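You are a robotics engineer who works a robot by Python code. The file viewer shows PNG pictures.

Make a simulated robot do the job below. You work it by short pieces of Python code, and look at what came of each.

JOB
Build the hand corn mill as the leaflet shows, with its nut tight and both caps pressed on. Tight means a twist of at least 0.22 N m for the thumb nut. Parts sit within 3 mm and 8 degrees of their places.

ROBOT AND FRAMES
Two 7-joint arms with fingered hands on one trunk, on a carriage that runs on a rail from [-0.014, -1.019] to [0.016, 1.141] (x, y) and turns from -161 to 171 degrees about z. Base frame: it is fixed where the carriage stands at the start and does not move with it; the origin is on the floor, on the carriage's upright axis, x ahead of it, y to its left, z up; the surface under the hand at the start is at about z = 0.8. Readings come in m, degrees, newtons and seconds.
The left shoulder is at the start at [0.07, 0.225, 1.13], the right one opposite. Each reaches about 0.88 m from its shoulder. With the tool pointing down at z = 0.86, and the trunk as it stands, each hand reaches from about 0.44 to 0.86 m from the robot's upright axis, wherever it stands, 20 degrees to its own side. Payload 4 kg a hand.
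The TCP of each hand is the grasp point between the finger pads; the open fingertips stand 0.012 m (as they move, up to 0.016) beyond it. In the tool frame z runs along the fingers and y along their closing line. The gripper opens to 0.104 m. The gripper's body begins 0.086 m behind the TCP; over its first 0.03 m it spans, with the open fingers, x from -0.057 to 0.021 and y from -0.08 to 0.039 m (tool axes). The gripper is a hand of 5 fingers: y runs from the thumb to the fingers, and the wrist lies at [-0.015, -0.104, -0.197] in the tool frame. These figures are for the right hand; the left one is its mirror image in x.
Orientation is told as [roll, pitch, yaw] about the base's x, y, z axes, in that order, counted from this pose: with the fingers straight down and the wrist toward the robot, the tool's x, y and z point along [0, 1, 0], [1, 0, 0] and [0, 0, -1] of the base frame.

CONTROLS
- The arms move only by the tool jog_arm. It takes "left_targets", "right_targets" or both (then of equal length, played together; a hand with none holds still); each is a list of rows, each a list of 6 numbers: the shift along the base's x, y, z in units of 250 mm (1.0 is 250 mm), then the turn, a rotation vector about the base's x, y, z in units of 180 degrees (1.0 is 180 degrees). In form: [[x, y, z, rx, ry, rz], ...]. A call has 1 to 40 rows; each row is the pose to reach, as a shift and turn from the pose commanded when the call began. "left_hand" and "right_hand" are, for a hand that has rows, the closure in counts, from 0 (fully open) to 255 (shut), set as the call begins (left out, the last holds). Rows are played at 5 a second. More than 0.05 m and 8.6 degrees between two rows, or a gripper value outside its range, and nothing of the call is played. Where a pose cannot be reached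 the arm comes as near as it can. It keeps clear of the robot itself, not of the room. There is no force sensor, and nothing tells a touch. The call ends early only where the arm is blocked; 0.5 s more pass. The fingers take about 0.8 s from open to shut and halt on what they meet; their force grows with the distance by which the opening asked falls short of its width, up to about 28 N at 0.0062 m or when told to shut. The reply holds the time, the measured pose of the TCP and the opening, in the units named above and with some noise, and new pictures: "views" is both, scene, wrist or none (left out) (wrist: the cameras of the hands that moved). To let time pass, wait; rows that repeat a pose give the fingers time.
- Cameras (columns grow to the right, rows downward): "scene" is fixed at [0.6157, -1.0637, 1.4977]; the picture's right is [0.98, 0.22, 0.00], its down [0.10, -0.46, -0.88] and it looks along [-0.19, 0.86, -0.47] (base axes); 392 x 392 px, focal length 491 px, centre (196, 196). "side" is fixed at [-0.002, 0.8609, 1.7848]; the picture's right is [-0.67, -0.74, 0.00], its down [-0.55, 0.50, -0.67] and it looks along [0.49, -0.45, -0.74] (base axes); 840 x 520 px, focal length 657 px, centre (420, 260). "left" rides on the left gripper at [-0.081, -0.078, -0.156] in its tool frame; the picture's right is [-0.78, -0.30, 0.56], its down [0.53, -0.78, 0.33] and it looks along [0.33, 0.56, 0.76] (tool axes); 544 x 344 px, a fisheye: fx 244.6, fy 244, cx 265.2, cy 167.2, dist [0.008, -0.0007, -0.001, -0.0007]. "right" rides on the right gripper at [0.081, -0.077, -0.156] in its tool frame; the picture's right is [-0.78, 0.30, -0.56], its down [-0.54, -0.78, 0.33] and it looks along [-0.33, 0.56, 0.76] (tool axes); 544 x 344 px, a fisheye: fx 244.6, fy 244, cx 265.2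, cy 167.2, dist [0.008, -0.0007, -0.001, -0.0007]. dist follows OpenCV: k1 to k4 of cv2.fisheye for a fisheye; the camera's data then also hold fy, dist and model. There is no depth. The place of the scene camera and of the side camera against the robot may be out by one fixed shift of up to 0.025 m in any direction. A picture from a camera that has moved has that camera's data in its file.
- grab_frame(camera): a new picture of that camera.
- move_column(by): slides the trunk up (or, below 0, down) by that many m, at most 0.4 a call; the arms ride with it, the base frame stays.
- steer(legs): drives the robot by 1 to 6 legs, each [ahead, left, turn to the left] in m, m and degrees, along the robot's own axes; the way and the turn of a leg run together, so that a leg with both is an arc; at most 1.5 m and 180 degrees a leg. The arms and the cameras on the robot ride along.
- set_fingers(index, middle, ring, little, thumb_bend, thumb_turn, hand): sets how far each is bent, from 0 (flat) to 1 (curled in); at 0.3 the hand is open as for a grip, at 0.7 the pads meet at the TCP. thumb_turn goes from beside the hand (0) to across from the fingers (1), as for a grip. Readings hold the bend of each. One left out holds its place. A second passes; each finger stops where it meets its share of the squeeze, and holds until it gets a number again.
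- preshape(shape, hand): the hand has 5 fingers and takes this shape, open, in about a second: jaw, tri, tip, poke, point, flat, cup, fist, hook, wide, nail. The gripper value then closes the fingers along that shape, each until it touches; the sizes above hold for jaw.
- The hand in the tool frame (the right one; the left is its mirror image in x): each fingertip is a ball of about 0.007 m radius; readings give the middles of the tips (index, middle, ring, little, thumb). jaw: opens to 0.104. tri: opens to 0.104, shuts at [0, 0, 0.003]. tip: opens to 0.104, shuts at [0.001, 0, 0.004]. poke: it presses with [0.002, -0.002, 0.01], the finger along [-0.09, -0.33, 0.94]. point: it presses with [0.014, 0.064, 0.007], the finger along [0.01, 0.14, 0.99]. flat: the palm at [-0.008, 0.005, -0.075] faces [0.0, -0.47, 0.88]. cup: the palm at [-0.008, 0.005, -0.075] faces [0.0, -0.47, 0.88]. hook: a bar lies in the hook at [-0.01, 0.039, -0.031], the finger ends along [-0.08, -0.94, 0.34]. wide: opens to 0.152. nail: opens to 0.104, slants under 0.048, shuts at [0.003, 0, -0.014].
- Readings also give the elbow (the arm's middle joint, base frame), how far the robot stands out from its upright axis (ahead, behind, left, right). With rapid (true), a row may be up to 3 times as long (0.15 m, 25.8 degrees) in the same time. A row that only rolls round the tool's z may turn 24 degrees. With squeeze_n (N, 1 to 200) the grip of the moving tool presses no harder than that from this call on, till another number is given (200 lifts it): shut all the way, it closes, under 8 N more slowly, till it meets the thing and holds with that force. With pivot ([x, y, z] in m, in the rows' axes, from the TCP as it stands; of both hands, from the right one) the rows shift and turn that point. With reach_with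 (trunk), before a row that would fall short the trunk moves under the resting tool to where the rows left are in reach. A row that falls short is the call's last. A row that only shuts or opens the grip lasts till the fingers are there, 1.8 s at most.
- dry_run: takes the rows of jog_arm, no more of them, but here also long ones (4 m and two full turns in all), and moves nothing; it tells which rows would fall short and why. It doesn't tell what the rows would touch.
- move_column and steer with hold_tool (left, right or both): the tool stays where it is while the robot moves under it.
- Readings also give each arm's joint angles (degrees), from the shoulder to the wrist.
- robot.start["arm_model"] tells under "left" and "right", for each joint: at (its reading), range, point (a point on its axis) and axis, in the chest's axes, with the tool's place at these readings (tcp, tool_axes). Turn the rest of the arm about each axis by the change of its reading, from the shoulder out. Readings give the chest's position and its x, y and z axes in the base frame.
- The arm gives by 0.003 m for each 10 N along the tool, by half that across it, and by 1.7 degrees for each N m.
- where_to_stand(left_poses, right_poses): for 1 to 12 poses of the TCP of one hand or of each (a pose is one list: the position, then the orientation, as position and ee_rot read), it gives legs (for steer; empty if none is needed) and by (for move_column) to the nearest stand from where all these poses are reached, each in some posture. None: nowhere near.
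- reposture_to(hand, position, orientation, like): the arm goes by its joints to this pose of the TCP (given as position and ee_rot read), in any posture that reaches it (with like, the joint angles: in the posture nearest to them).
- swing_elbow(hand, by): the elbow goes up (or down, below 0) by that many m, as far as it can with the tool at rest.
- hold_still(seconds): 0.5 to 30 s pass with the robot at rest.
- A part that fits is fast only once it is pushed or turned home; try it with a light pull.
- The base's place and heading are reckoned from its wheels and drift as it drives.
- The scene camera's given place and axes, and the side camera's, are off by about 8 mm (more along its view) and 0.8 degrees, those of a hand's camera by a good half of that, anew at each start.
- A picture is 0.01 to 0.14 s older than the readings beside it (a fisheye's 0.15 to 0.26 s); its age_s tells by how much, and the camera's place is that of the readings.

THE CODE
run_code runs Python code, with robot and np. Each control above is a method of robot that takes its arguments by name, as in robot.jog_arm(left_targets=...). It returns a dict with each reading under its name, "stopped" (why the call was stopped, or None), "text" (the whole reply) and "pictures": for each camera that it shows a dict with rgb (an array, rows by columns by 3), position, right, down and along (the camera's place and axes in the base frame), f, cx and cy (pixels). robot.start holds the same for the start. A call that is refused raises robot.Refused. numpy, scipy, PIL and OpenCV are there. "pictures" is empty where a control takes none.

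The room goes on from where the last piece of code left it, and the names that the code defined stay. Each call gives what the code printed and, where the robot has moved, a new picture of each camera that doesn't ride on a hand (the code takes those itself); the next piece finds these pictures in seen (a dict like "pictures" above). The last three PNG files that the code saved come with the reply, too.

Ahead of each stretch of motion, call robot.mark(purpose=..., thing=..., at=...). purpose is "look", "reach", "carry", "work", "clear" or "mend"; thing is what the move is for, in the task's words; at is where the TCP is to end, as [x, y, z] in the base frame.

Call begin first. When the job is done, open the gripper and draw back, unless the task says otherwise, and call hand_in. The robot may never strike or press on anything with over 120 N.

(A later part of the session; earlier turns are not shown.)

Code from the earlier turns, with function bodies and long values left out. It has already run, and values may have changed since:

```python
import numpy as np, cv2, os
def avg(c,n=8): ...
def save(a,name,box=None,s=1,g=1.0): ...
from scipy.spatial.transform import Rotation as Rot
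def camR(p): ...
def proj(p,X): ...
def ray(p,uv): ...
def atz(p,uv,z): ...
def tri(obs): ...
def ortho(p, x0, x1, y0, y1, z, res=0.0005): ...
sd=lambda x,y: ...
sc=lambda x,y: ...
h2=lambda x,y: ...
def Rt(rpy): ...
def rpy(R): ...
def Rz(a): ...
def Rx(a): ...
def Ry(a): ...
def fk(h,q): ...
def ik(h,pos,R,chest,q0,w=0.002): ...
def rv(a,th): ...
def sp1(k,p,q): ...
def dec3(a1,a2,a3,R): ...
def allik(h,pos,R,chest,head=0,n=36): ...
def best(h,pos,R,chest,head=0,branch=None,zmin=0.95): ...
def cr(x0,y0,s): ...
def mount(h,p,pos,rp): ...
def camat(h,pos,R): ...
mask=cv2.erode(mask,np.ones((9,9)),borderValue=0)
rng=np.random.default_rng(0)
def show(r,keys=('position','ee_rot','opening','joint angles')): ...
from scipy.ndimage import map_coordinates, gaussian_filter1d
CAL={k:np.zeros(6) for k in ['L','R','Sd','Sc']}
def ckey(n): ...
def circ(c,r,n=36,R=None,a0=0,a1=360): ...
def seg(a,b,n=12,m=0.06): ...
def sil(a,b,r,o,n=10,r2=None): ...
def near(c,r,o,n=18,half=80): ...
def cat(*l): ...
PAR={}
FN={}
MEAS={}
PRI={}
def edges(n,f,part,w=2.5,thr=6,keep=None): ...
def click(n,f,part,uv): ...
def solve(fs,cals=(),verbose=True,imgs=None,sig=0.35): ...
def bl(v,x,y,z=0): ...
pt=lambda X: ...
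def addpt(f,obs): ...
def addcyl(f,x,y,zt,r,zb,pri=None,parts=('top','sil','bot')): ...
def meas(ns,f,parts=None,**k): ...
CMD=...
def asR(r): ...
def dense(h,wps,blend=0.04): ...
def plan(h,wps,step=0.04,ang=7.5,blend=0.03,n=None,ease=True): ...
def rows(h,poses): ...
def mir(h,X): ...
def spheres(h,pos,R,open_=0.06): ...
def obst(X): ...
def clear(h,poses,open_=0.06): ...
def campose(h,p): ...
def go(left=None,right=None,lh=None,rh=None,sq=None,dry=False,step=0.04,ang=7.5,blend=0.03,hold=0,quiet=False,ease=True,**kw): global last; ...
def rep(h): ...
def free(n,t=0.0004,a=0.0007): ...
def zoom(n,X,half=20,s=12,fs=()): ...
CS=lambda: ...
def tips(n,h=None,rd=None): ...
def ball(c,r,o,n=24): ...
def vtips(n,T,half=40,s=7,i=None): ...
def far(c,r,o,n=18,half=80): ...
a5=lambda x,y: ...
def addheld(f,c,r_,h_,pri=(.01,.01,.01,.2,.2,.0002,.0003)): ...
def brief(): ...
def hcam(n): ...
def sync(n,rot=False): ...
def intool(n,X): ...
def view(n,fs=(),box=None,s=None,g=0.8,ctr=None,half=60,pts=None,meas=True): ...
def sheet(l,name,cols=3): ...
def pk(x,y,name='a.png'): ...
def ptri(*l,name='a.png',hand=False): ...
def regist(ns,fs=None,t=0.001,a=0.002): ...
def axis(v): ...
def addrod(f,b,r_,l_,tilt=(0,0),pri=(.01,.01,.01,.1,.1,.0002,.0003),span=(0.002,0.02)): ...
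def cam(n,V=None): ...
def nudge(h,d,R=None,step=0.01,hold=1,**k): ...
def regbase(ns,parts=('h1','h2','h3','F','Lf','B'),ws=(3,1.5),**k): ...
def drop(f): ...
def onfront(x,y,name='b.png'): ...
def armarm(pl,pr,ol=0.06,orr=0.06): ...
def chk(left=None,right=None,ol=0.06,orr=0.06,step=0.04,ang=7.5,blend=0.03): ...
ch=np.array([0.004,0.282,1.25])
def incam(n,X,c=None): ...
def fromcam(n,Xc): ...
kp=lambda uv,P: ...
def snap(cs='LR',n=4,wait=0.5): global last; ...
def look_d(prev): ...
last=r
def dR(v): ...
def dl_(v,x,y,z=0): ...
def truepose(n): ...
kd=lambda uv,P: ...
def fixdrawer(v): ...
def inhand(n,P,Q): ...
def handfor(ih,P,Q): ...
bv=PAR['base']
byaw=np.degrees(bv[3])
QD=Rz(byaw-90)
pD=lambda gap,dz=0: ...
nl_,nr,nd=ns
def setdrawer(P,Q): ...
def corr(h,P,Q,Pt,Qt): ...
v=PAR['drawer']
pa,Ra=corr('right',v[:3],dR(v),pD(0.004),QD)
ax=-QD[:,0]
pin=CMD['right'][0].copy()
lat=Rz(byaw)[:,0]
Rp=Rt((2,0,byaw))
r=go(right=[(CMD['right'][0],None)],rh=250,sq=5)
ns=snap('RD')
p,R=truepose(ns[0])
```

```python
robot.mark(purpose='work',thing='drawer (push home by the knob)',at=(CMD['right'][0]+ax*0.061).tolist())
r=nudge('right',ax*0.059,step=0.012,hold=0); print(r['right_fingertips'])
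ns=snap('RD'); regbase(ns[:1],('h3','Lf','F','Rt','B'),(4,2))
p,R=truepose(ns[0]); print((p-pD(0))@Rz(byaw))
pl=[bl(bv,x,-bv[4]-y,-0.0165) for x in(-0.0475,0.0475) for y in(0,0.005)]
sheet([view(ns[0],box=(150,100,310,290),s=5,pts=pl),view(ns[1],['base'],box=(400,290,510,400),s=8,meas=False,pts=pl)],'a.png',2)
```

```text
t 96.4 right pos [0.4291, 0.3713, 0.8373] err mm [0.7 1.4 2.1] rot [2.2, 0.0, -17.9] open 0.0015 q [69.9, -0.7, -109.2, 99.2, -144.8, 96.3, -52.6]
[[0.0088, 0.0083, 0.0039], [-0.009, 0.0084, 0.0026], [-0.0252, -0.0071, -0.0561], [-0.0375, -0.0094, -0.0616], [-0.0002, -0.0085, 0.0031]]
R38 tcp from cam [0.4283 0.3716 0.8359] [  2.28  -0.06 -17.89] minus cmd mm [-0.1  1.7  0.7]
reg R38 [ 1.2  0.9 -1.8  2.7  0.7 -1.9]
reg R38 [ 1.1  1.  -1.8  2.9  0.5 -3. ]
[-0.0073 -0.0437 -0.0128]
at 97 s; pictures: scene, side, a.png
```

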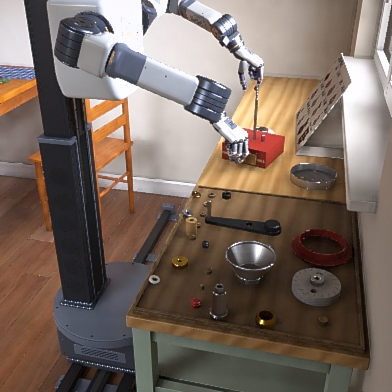

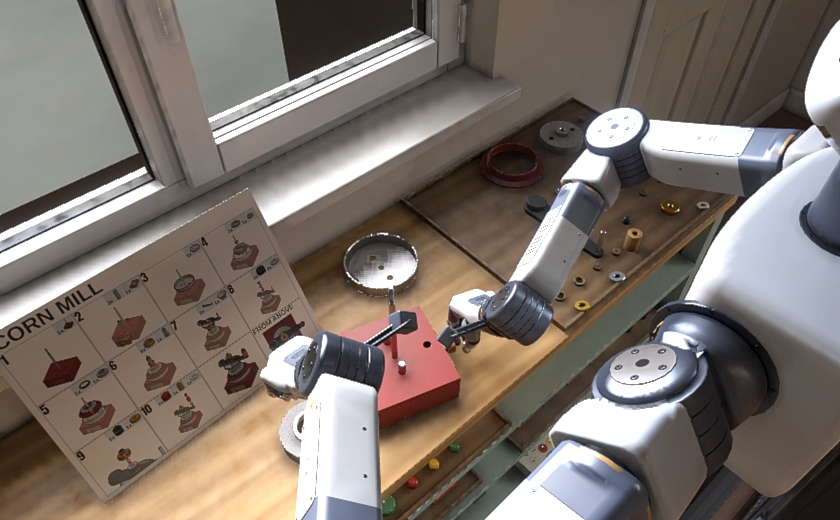

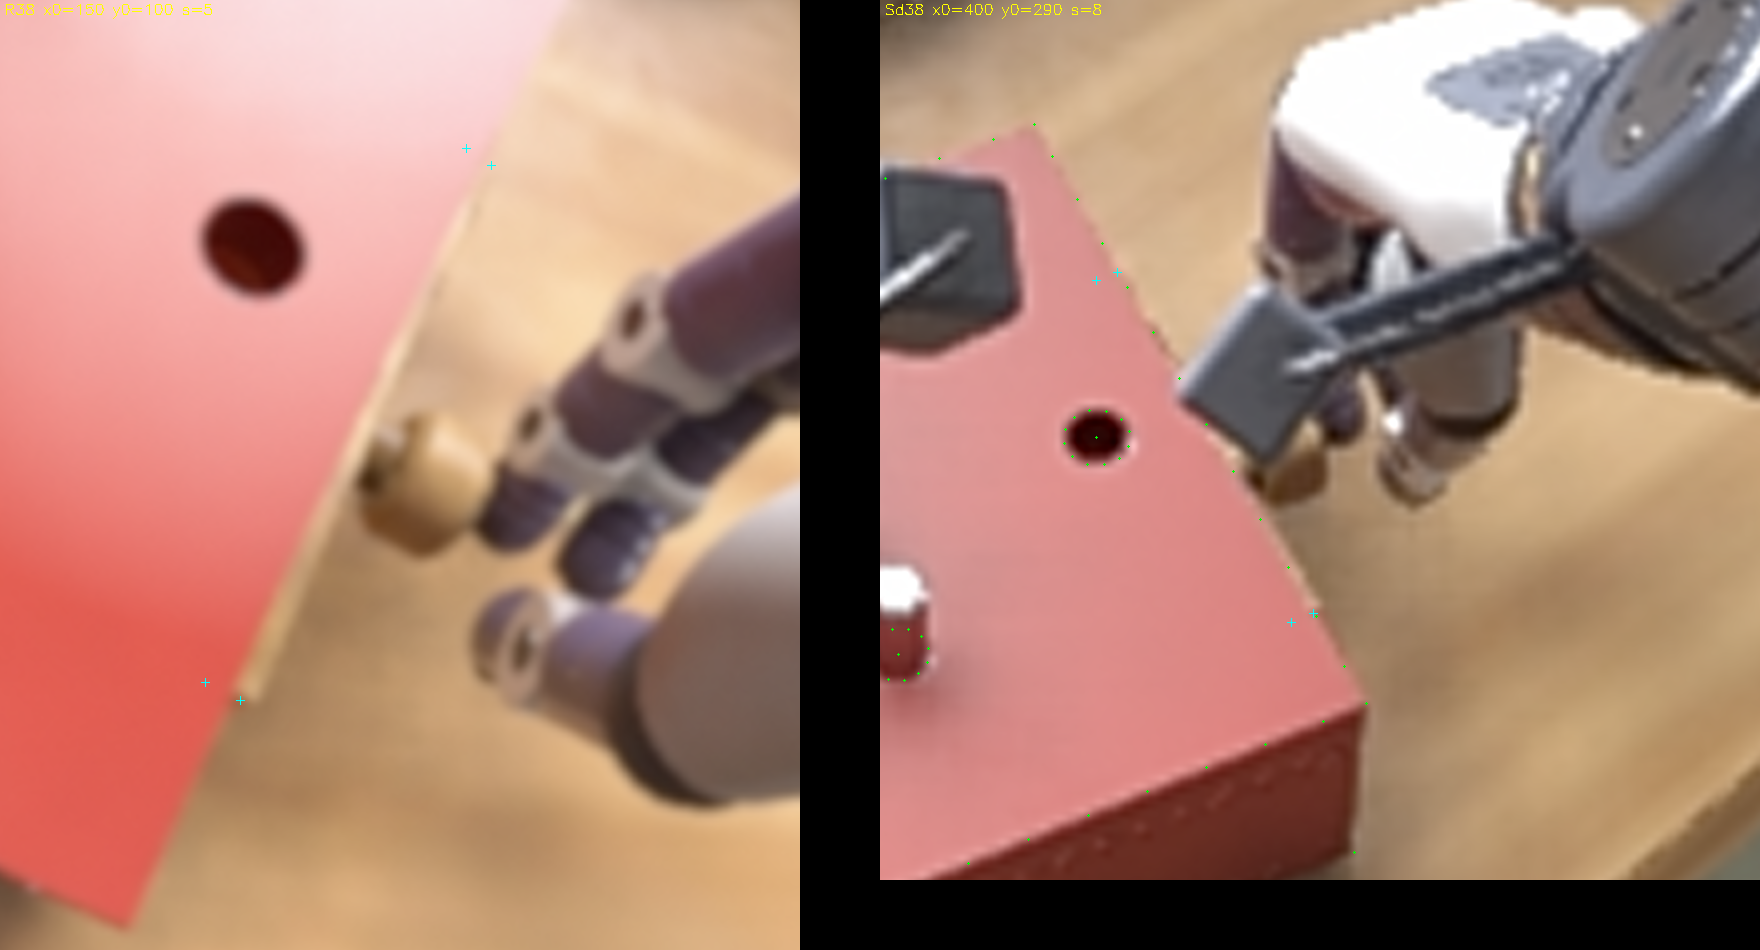

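```python
r=nudge('right',ax*0.004,step=0.003,hold=0); print(r['right_fingertips'])
ns=snap('RD'); regbase(ns[:1],('h3','Lf','F','Rt','B'),(4,2))
p,R=truepose(ns[0]); print((p-pD(0))@Rz(byaw))
sheet([view(ns[0],box=(150,100,310,290),s=5,pts=pl),view(ns[1],['base'],box=(400,290,510,400),s=8,meas=False,pts=pl)],'a.png',2)
```

```text
t 97.5 right pos [0.4291, 0.3755, 0.8364] err mm [-0.5  1.8  1.2] rot [2.2, 0.0, -17.9] open 0.0015 q [69.9, -1.2, -109.1, 98.6, -144.6, 96.2, -52.7]
[[0.0088, 0.0083, 0.0039], [-0.009, 0.0084, 0.0026], [-0.0252, -0.0071, -0.0561], [-0.0375, -0.0094, -0.0616], [-0.0002, -0.0085, 0.0031]]
R39 tcp from cam [0.4302 0.3742 0.8356] [  2.23  -0.1  -17.91] minus cmd mm [0.6 0.5 0.4]
reg R39 [ 0.   1.1 -1.3  2.9  1.4 -3.4]
reg R39 [-0.   1.  -1.3  3.6  1.  -3.6]
[-0.0075 -0.041  -0.0127]
at 98 s; pictures: scene, side, a.png
```

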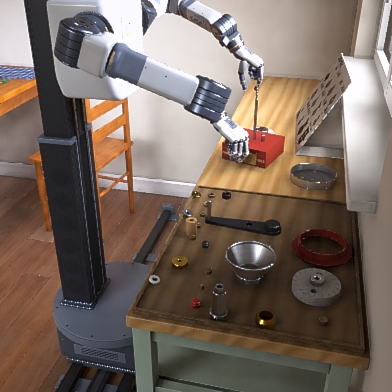

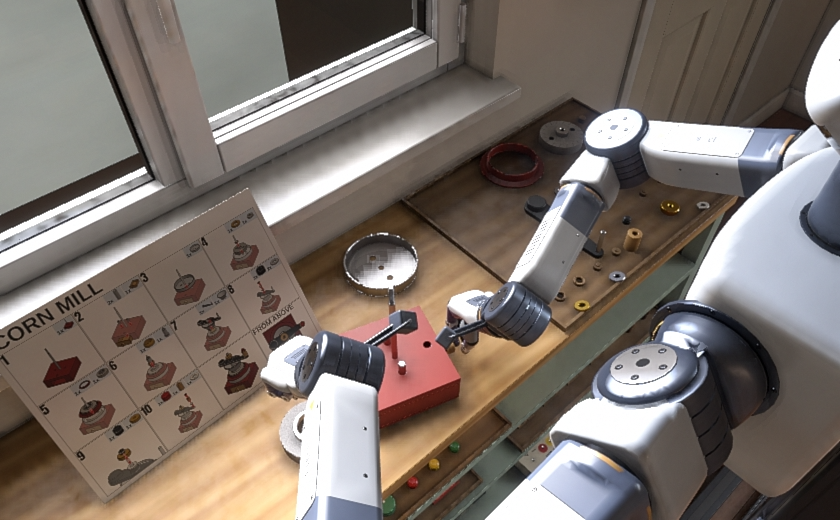

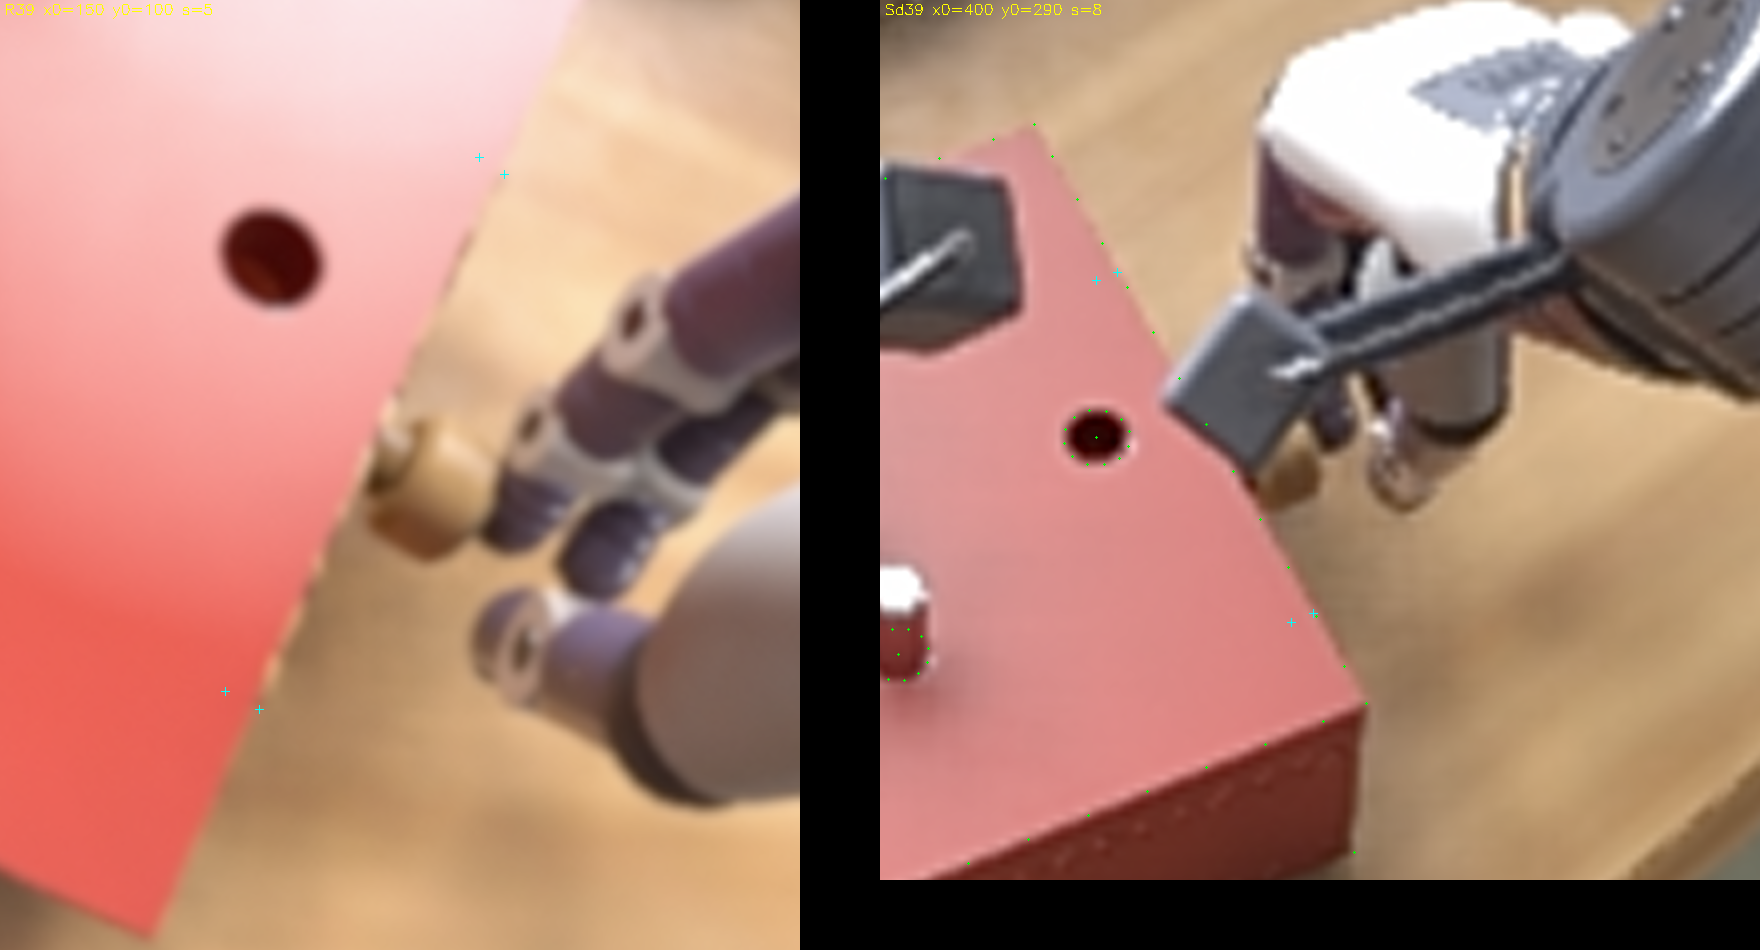

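```python
# pan: centre of floor top(3), rotvec(3), outer r, wall height above floor top, wall thickness, dowel dist, outlet dist, centre hole r, dowel hole r, floor thickness
PY=[0.0]
def pR(v): return Rot.from_rotvec(v[3:6]).as_matrix()@Rz(PY[0])
def pl_(v,x,y,z=0): return v[:3]+pR(v)@np.array([x,y,z])
def arc(v,r_,z,o,side,n=16,half=70):
    q=(o-v[:3])@pR(v); a=np.degrees(np.arctan2(q[1],q[0]))+(0 if side>0 else 180); return circ(pl_(v,0,0,z),r_,n,pR(v),a-half+half/n,a+half+half/n)
FN['pan']={'c':lambda v,o:circ(pl_(v,0,0),v[11],10,pR(v)),'h1':lambda v,o:circ(pl_(v,v[9],0),v[12],10,pR(v)),'h2':lambda v,o:circ(pl_(v,-v[9],0),v[12],10,pR(v)),'h3':lambda v,o:circ(pl_(v,0,-v[10]),0.0068,10,pR(v)),
 'farout':lambda v,o:arc(v,v[6],v[7],o,-1,20,80),'nearin':lambda v,o:arc(v,v[6]-v[8],v[7],o,1),'nearout':lambda v,o:arc(v,v[6],v[7],o,1),'nearbot':lambda v,o:arc(v,v[6],-v[13],o,1),'farfloor':lambda v,o:arc(v,v[6]-v[8],0,o,-1),
 'cc':lambda v,o:pt(pl_(v,0,0)),'h1c':lambda v,o:pt(pl_(v,v[9],0)),'h2c':lambda v,o:pt(pl_(v,-v[9],0)),'h3c':lambda v,o:pt(pl_(v,0,-v[10]))}
d=PAR['p_pan3']-PAR['p_pan2']; PY=[np.degrees(np.arctan2(d[1],d[0]))]; print(PY,PAR['p_pan'])
PAR['pan']=np.r_[PAR['p_pan'][:2],0.806,0,0,0,0.0705,0.021,0.003,0.0311,0.058,0.0053,0.0062,0.0025]
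PRI['pan']=(PAR['pan'].copy(),np.r_[.005,.005,.003,1e-4,1e-4,.05,.003,.005,.001,.0002,.0005,.001,.001,.001])
ims=['L0','L1','R2','Sd11','L11','L12','L35']
for w in (2,1.2):
    meas(['L0','L1','R2','Sd11'],'pan',['c','h1','h2'],w=w); meas(['L0','R2'],'pan',['h3'],w=w); meas(ims,'pan',['farout','nearin'],w=w); meas(['R2','Sd11','L11','L12','L35'],'pan',['nearbot','farfloor'],w=w)
    solve(['pan'],verbose=w<2)
sheet([view(n,['pan'],ctr=PAR['pan'][:3]+[0,0,.01],half=45,s=7) for n in ['L0','R2','Sd11','L11','L12','L35']],'a.png')
```

```text
[np.float64(172.8651210885)] [0.6786 0.3489 0.8055]
pan [ 0.6784  0.3487  0.8039  0.      0.     -0.012   0.0693  0.0211 -0.0002  0.0311  0.0582  0.005   0.006   0.0051] +- [0.1263 0.0934 0.2364 0.0999 0.0999 4.9536 0.1749 0.3179 0.2854 0.1422 0.3728 0.1962 0.1336 0.3205]
{'L0': (76, 0.3), 'L1': (66, 0.26), 'R2': (48, 0.34), 'Sd11': (92, 0.45), 'L11': (61, 0.61), 'L12': (65, 0.33), 'L35': (51, 0.36)}
at 98 s; pictures: a.png
```

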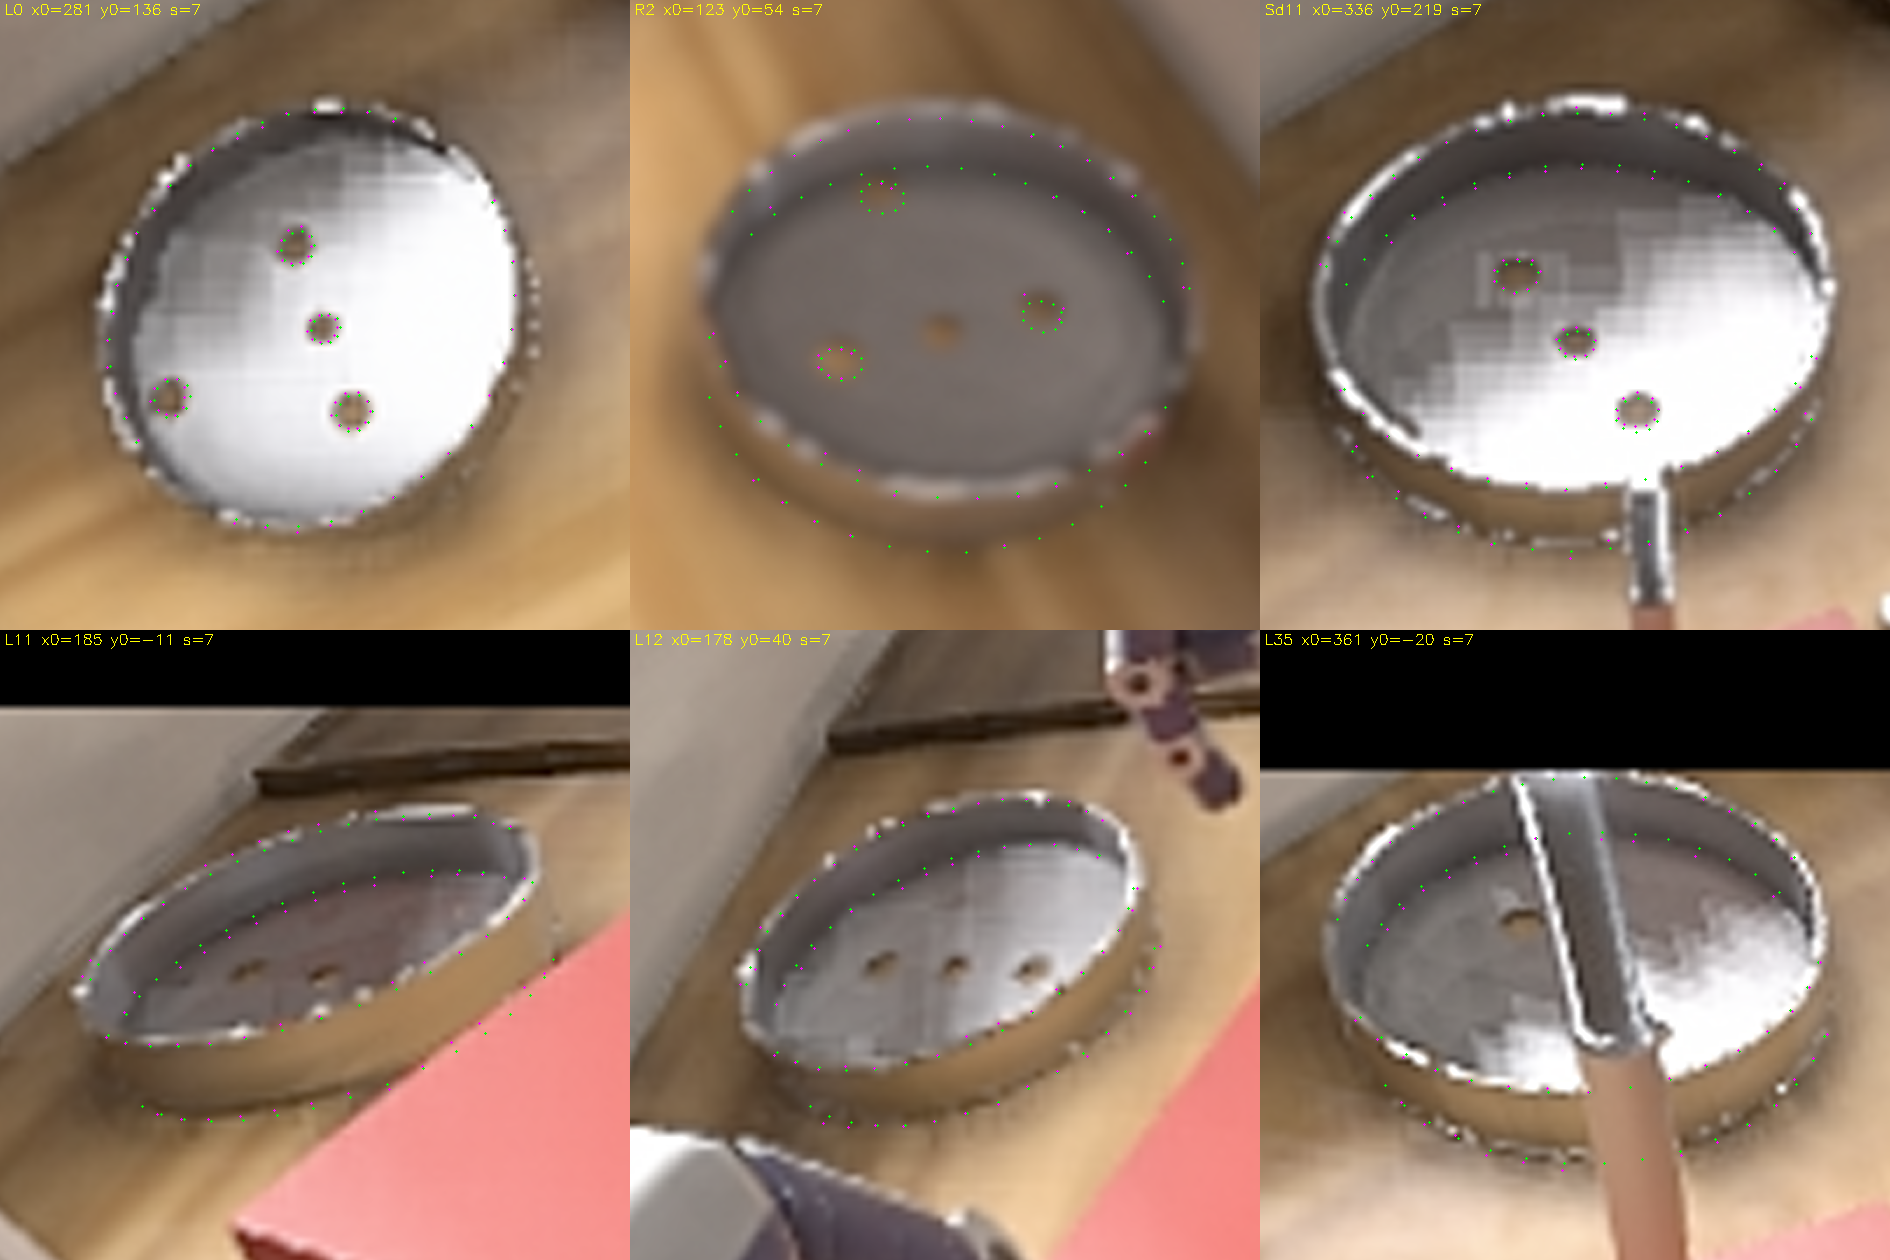

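```python
PAR['pan'][2]=0.8055; PAR['pan'][6:9]=[0.071,0.0215,0.003]; PAR['pan'][13]=0.0025
pc=PAR['pan'][:3].copy(); bc=PAR['base'][:3].copy()
for ps in (35,45,55,62):
    out=[]
    for c,y in [(pc+[0,0,0.013],ps),(np.array([0.62,0.34,1.08]),ps-20),(np.array([0.55,0.42,1.08]),ps-100),(bc+[0,0,0.21],ps-190),(bc+[0,0,0.015],ps-190)]:
        p=c-0.0695*Rz(y)[:,0]; s=best('left',p,Rt((0,-10,y)),ch,branch=1); out.append((round(s[0]),np.round(s[1]).astype(int).tolist()))
    print(ps,out)
ps=50
gp=pc+[0,0,0.013]-0.0695*Rz(ps)[:,0]
wl=[((0.42,0.62,1.10),(0,-3,10)),((0.50,0.40,1.11),(0,-8,30)),(gp+[-0.01,0,0.13],(0,-10,ps)),(gp+[0,0,0.06],None)]
p0=CMD['right'][0]
wr=[(p0-ax*0.03+[0,0,0.02],None),((0.44,0.22,0.95),(5,-5,10)),((0.52,-0.05,1.04),(10,-20,60))]
chk(wl,wr,ol=0.03,orr=0.012)
```

```text
35 [(28, [69, 5, -106, 70, 30, -86, 118]), (31, [116, 17, -116, 113, 61, -80, 115]), (35, [44, 52, -27, 109, 90, -77, -25]), (7, [106, 29, -126, 58, 151, -108, -133]), (16, [84, 23, -124, 44, 143, -99, -144])]
45 [(22, [63, -1, -94, 59, 24, -92, 115]), (27, [114, 12, -114, 107, 66, -88, 121]), (27, [36, 45, -16, 117, 77, -82, -13]), (10, [103, 37, -116, 63, 147, -105, -121]), (20, [81, 30, -115, 49, 140, -95, -135])]
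55 [(14, [62, -9, -90, 45, 23, -94, 117]), (27, [118, 4, -120, 99, 76, -87, 128]), (20, [34, 46, -17, 124, 69, -81, 1]), (14, [105, 42, -118, 68, 150, -98, -115]), (24, [77, 38, -104, 56, 135, -91, -125])]
62 [(6, [64, -17, -93, 29, 30, -92, 119]), (23, [116, 1, -119, 93, 79, -92, 130]), (16, [34, 47, -19, 128, 62, -82, 11]), (19, [100, 48, -106, 73, 144, -96, -105]), (27, [78, 42, -105, 61, 137, -86, -120])]
left 18 rows {}
right 18 rows {'table': (0.03, 0, 23), 'base': (0.039, 0, 14)}
arm-arm (np.float64(0.124), 14)
right hand would fall short: row 13, 14, 15, 16, 17, 18 (row 13: joint 7 at its end (1 is at the shoulder); short by 0.008 m and 2.0 degrees; another posture of the arm reaches the last pose; with reach_with the robot looks for a place from which the rows are in reach)
left
at 98 s; pictures: scene, side
```

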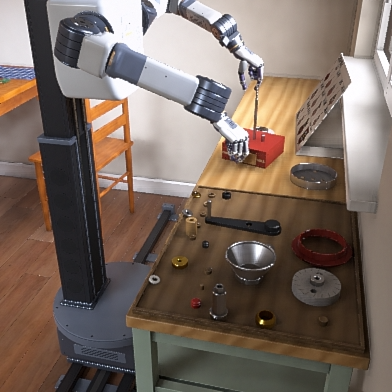

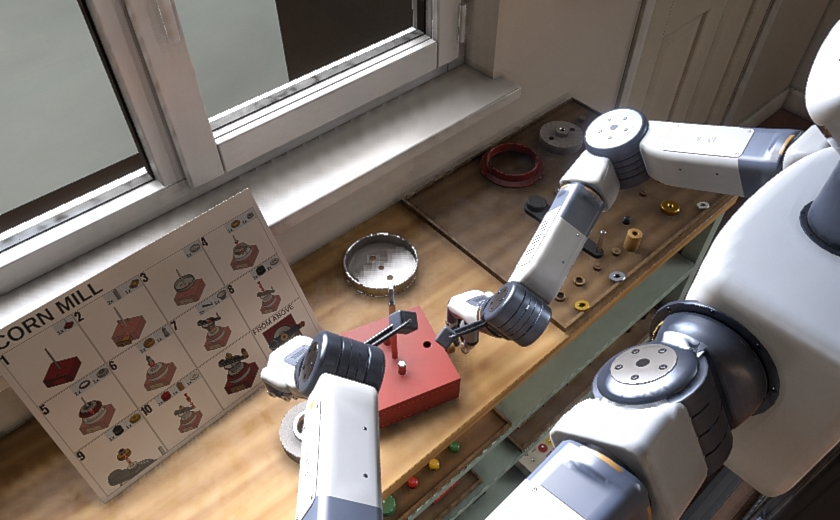

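```python
maskR=np.zeros((344,544),np.uint8); cv2.circle(maskR,(265,167),255,1,-1)
cv2.fillPoly(maskR,[(np.array([(660,380),(820,310),(890,310),(1150,550),(1360,550),(1360,860),(860,860),(865,640),(720,720),(560,750),(550,690),(680,620),(700,540),(660,480)])/2.5).astype(np.int32)],0)
maskR=cv2.erode(maskR,np.ones((21,21)),borderValue=0); MASK={'left':cv2.erode(mask,np.ones((13,13)),borderValue=0),'right':maskR}
def sees(h,pos,R,G):
    uv=np.round(proj(camat(h,pos,R),G)).astype(int)
    return not(uv.min()<0 or uv[:,0].max()>543 or uv[:,1].max()>343) and MASK[h][uv[:,1],uv[:,0]].all()
G=np.array([bc+[x,y,z] for x,y,z in [(0,0,0.21),(0.07,0,0.21),(-0.07,0,0.21),(0.08,0,0),(-0.08,0,0),(0,-0.08,0),(0,0.08,0)]])
res=[]
for i in range(3000):
    rp=rng.uniform([0,-35,-10],[50,10,45]); pos=rng.uniform([0.42,-0.06,1.0],[0.56,0.03,1.12])
    if sees('right',pos,Rt(rp),G):
        res.append((np.abs(rp).sum(),rp,pos))
res.sort(key=lambda r:r[0])
for r_ in res[:60:4]:
    s=best('right',r_[2],Rt(r_[1]),ch,branch=-1); print(np.round(r_[1]),r_[2],round(s[0]),np.round(s[1]))
```

```text
[42. -1.  6.] [0.4337 0.0071 1.1066] 18 [ -13.   68.   25.  126.  -82.   60. -147.]
[38. -2. 12.] [0.5088 0.0133 1.1102] 23 [-23. 122.   3. 112.  -2.  23. 149.]
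[45. -5.  4.] [ 0.4412 -0.029   1.0891] 23 [ 15. 110. -38. 121.  -6.  21. 145.]
[43.  8.  4.] [0.5338 0.0253 1.1197] 34 [  37.   60.  -17.  107.  -89.   72. -138.]
[42. -5.  8.] [ 0.4606 -0.018   1.0625] 27 [ -6. 109. -19. 117.  -3.  21. 139.]
[39. -5. 13.] [ 0.4702 -0.0152  1.1132] 16 [132.  -2. 131. 115. -87. -90. -99.]
[49. -5.  5.] [ 0.4966 -0.0408  1.0652] 25 [ -26.  122.  -13.  107. -138.  -34.  -73.]
[30.  0. 29.] [0.5456 0.0216 1.1199] 19 [-39. 128.  21.  96. -11.  41. 149.]
[19. -9. 33.] [ 0.4303 -0.0468  1.1094] 26 [  5. 119. -22. 118. -15.  34. 129.]
[33. -1. 27.] [ 0.4306 -0.0404  1.0816] 30 [ -9. 117. -15. 111. -10.  40. 135.]
[35.  4. 24.] [ 0.493  -0.0238  1.068 ] 26 [-32. 120.   8. 102. -11.  39. 146.]
[ 31. -10.  21.] [ 0.4527 -0.0152  1.1102] 26 [  3. 111. -18. 118. -20.  28. 146.]
[ 16. -16.  31.] [0.4484 0.0134 1.115 ] 17 [ -2. 122. -15. 127.  -1.  16. 118.]
[ 29. -15.  19.] [ 0.4319 -0.0105  1.0691] 19 [  -9.  126.  -27.  125. -130.  -25. -106.]
[30. -3. 31.] [0.5245 0.0295 1.0959] 21 [-38. 126.  17. 101.  -6.  36. 139.]
at 98 s; pictures: none, as the robot has not moved
```

```python
wr=[(p0-ax*0.03+[0,0,0.02],None),((0.46,0.20,0.94),(8,0,-25)),((0.63,-0.12,0.95),(20,0,-42)),((0.688,-0.208,0.93),(22,0,-45))]
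chk(wl,wr,ol=0.03,orr=0.06)
robot.mark(purpose='reach',thing='pan',at=(gp+[0,0,0.06]).tolist())
r=robot.preshape(shape='tri',hand='left'); last=r
r=go(wl,wr,lh=140); print(r['left_fingertips'],r['left_elbow'])
ns=snap('LRD')
sheet([view(ns[0],['pan'],s=2.5,meas=False,pts=tips(ns[0]))],'a.png'); sheet([view(ns[1],s=2.5,meas=False,pts=[PAR['p_bed']])],'b.png')
```

```text
left 19 rows {}
right 19 rows {'table': (0.032, 0, 23), 'wall': (0.032, 18, 14)}
arm-arm (np.float64(0.14), 10)
every row is in reach
left 
t 103.4 left pos [0.6366, 0.2951, 0.8775] err mm [ 2.9 -0.3 -1. ] rot [-0.1, -10.4, 49.9] open 0.0461 q [72.2, -2.4, -97.7, 61.7, 35.4, -98.7, 118.8]
t 103.4 right pos [0.6879, -0.2064, 0.9288] err mm [-0.1  1.6 -1.2] rot [22.2, -0.1, -44.8] open 0.0015 q [85.4, 61.3, -107.7, 72.3, -120.0, 35.0, -94.3]
[[-0.0087, 0.03, 0.0042], [0.0083, 0.031, 0.0044], [0.0249, -0.0073, -0.0544], [0.036, -0.0095, -0.0624], [-0.0002, -0.0311, 0.0036]] [0.3923, 0.4762, 1.1377]
L40 tcp from cam [0.637  0.2951 0.8764] [ -0.16 -10.45  49.85] minus cmd mm [ 3.3 -0.3 -2.1]
R40 tcp from cam [ 0.6875 -0.2062  0.9296] [ 22.18  -0.13 -44.85] minus cmd mm [-0.5  1.8 -0.4]
at 104 s; pictures: scene, side, a.png, b.png
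```

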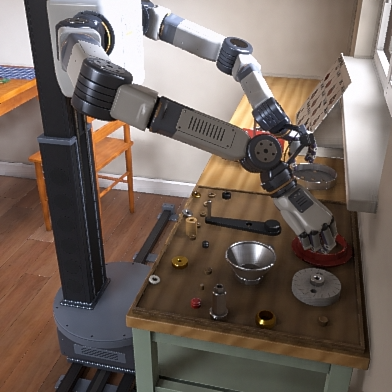

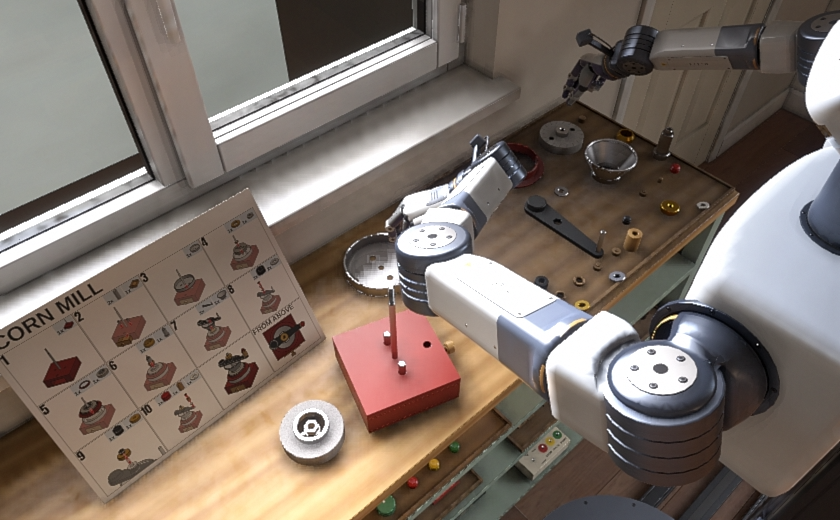

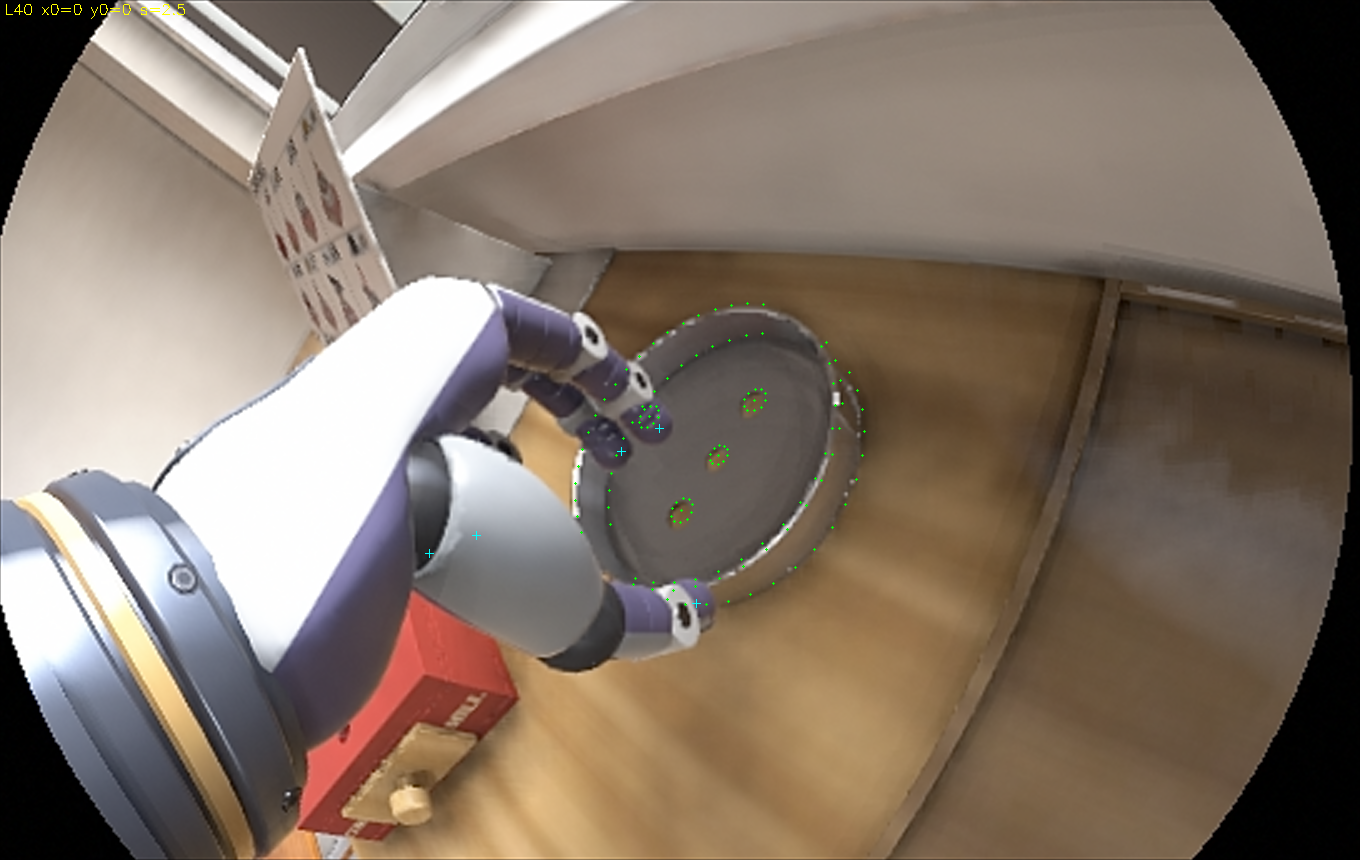

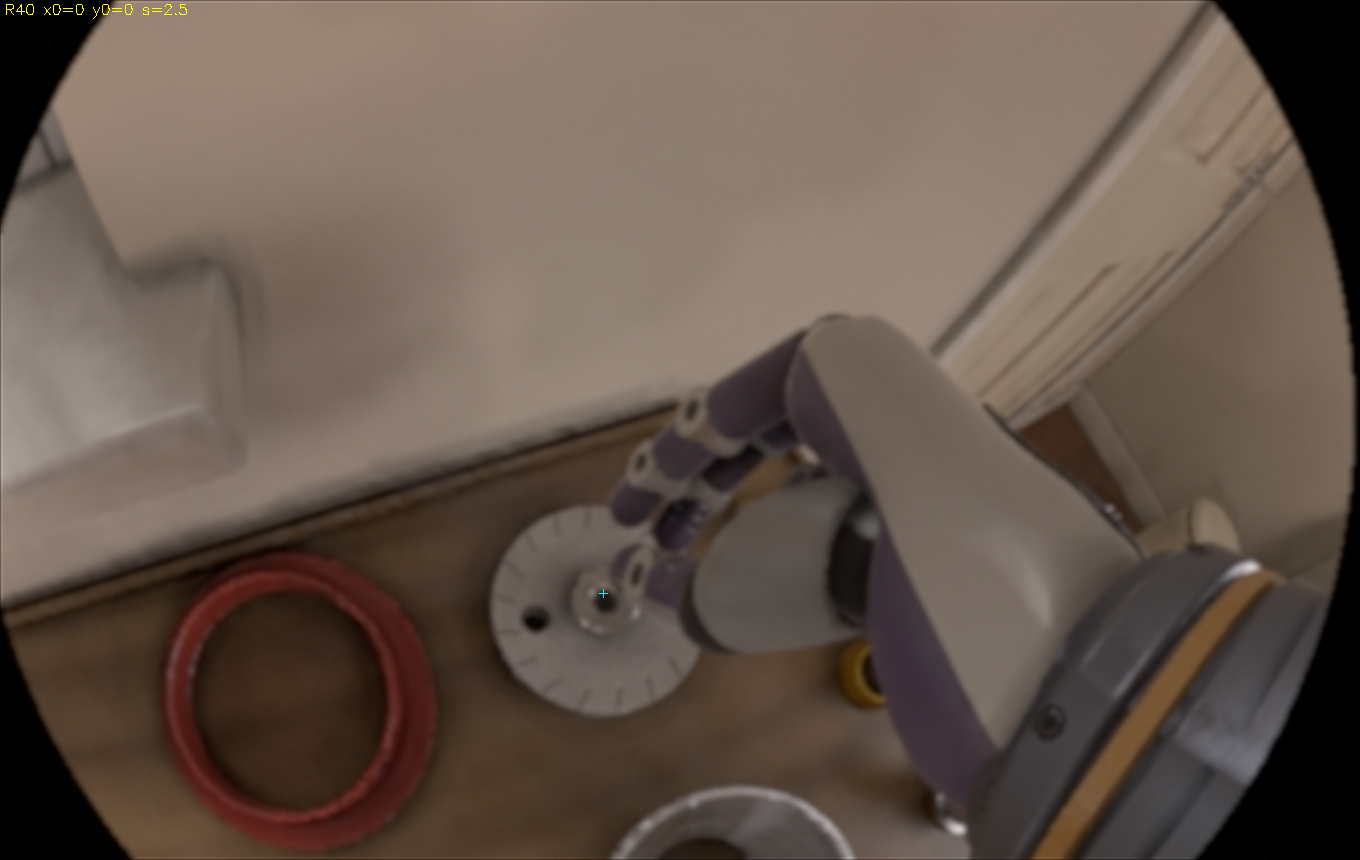

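```python
drop('pan'); 
for w in (2.5,1.5):
    meas(['L40'],'pan',['c','h1','h2'],w=w,thr=3); regist(['L40'],['pan'])
p,R=truepose('L40'); gp=pc*[1,1,0]+[0,0,0.8165]-0.0695*Rz(ps)[:,0]-R[:,2]*0.004; print(p,gp)
robot.mark(purpose='reach',thing='pan',at=gp.tolist())
r=nudge('left',gp-p,step=0.02,lh=190,hold=0); print(r['left_fingertips'])
ns=snap('L'); n=ns[0]
for w in (3,1.5):
    meas([n],'pan',['c','h1','h2'],w=w,thr=3); regist([n],['pan'])
p,R=truepose(n); print(p-gp)
sheet([view(n,['pan'],box=(190,80,350,260),s=5,meas=False,pts=p+np.array(last['left_fingertips'])@R.T)],'a.png')
```

```text
reg L40 [ 1.2 -0.4  0.2 -0.  -0.9 -1. ]
reg L40 [ 1.5 -0.3  0.6  0.3 -1.3 -1.2]
[0.6388 0.2948 0.8771] [0.6332 0.2949 0.8204]
t 105.0 left pos [0.6299, 0.294, 0.8218] err mm [ 1.8 -1.5 -0.1] rot [-0.1, -10.4, 49.9] open 0.0258 q [65.1, -4.3, -96.4, 55.6, 28.7, -94.8, 118.8]
[[-0.0085, 0.02, 0.0028], [0.0094, 0.0192, 0.0037], [0.0249, -0.0073, -0.0544], [0.036, -0.0095, -0.0624], [0.0003, -0.0212, 0.0035]]
L41 tcp from cam [0.6293 0.2947 0.8225] [ -0.06 -10.4   49.81] minus cmd mm [ 1.2 -0.9  0.6]
reg L41 [-1.  -0.2  0.6  0.5  0.7  0.5]
reg L41 [-1.2  0.4  0.2  0.5  0.8  0.8]
[-0.0054  0.0003  0.0023]
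at 105 s; pictures: scene, side, a.png
```

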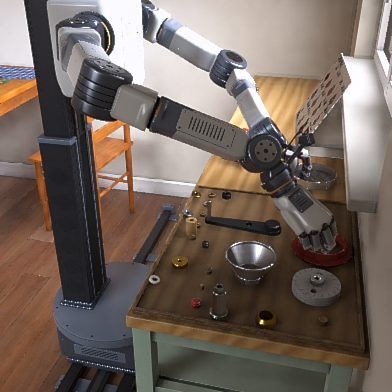

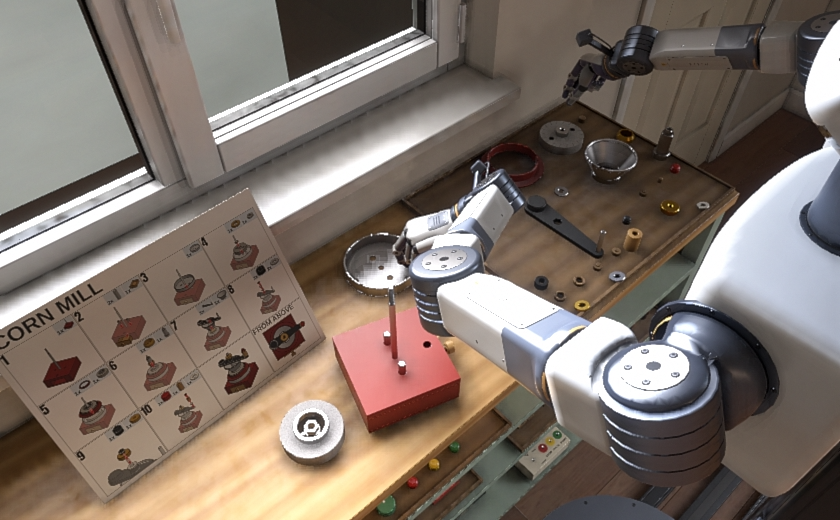

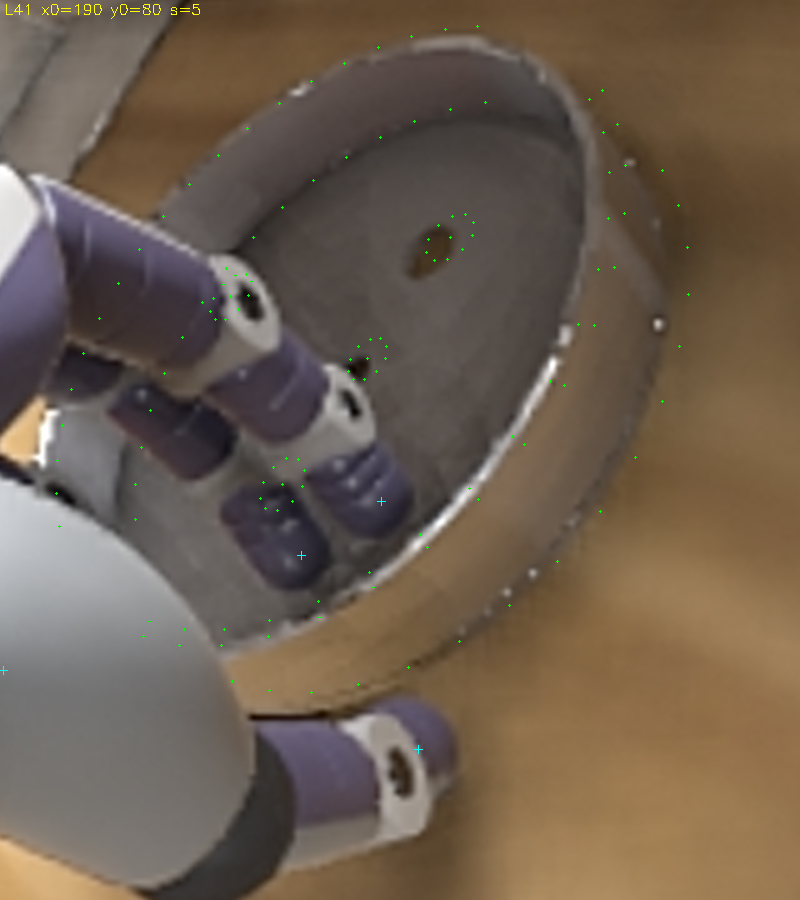

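```python
def ridges(n,f,part,w=2.5,thr=3,keep=None,sg=1):
    p=cam(n); P,T=FN[f][part](PAR[f],p['position']); uv=proj(p,P); t=proj(p,P+T*1e-4)-uv; t/=np.linalg.norm(t,axis=1)[:,None]; nn=np.stack([t[:,1],-t[:,0]],1)
    s=np.arange(-w-3,w+3.01,0.25); img=p['rgb'].mean(2); prof=0
    for o in(-1.5,-0.75,0,0.75,1.5):
        X=uv[:,None,:]+nn[:,None,:]*s[None,:,None]+t[:,None,:]*o; prof=prof+map_coordinates(img,[X[...,1],X[...,0]],order=1,mode='nearest')/5
    g=-sg*gaussian_filter1d(prof,3.0,axis=1,order=2)*16; idx=[];m=[];Hh,Ww=img.shape
    for i in range(len(P)):
        if not(3<uv[i,0]<Ww-4 and 3<uv[i,1]<Hh-4) or (keep is not None and not keep(uv[i],P[i])): continue
        j=np.argmax(g[i]*(np.abs(s)<=w)*np.exp(-0.25*(s/w)**2))
        if g[i,j]<thr or g[i,j]<0.97*max(g[i,j-1],g[i,j+1]): continue
        den=g[i,j-1]-2*g[i,j]+g[i,j+1]; dj=np.clip(0.5*(g[i,j-1]-g[i,j+1])/den,-1,1) if den<0 else 0
        idx.append(i); m.append(uv[i]+nn[i]*(s[j]+dj*0.25))
    if idx: MEAS[(n,f,part)]=(np.array(idx),np.array(m),nn[idx])
    else: MEAS.pop((n,f,part),None)
FN['pan']['rim']=lambda v,o:circ(pl_(v,0,0,v[7]),v[6]-v[8]/2,60,pR(v))
khL=lambda uv,P:not(uv[0]<264 and uv[1]>112 and uv[0]>0) 
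for k in ['c','h1','h2']: MEAS.pop(('L41','pan',k),None)
click('L41','pan','h2c',pk(429,252)[1]); CAL['L41'][:]=0; regist(['L41'],['pan'],t=0.003,a=0.002)
PRI['pan']=(PAR['pan'].copy(),np.r_[.0005,.0005,.0005,1e-4,1e-4,.01,.002,.002,.0001,.0001,.0001,.0001,.0001,.001])
for n_ in ['L0','Sd11']: meas([n_],'pan',['c','h1','h2'],w=1.2)
for w in (3,1.5):
    ridges('L41','pan','rim',w,keep=lambda uv,P:uv[0]>236 and(uv[1]<125 or uv[0]>272 or uv[1]>200)); ridges('L40','pan','rim',w,keep=khL)
    for n_ in ['L0','Sd11','L11','L12','L35','R2']: ridges(n_,'pan','rim',min(w,2))
    meas(['L41'],'pan',['farfloor','nearbot'],w=w,thr=2.5,keep=lambda uv,P:uv[0]>240); solve(['pan'],['L40','L41'],verbose=w<2)
p,R=truepose('L41'); print(p-gp)
sheet([view('L41',['pan'],box=(190,80,350,260),s=5),view('Sd11',['pan'],ctr=pc,half=45,s=9)],'a.png')
```

```text
reg L41 [ 3.  -1.9 -0.6 -0.2 -0.2 -0.3]
calL40 [ 0.0021  0.0007  0.0003 -0.0001  0.0004 -0.0014] +- [0.4767 0.3931 0.5677 1.643  1.6856 1.8346]
calL41 [ 0.0042  0.0009 -0.0018 -0.0015  0.0013 -0.0002] +- [0.4728 0.4221 0.5929 1.6526 1.8191 1.9764]
pan [ 0.6782  0.3489  0.8062  0.      0.     -0.0089  0.0709  0.0217  0.003   0.031   0.0582  0.005   0.0061  0.0029] +- [0.0987 0.081  0.176  0.0998 0.0998 4.3474 0.0766 0.1538 0.0983 0.0838 0.1    0.0802 0.0749 0.3349]
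{'L40': (63, 0.28), 'L41': (52, 0.29), 'L0': (86, 0.16), 'Sd11': (89, 0.25), 'L11': (58, 0.21), 'L12': (56, 0.18), 'L35': (47, 0.25), 'R2': (48, 0.3)}
[0.0001 0.0005 0.    ]
at 105 s; pictures: a.png
```

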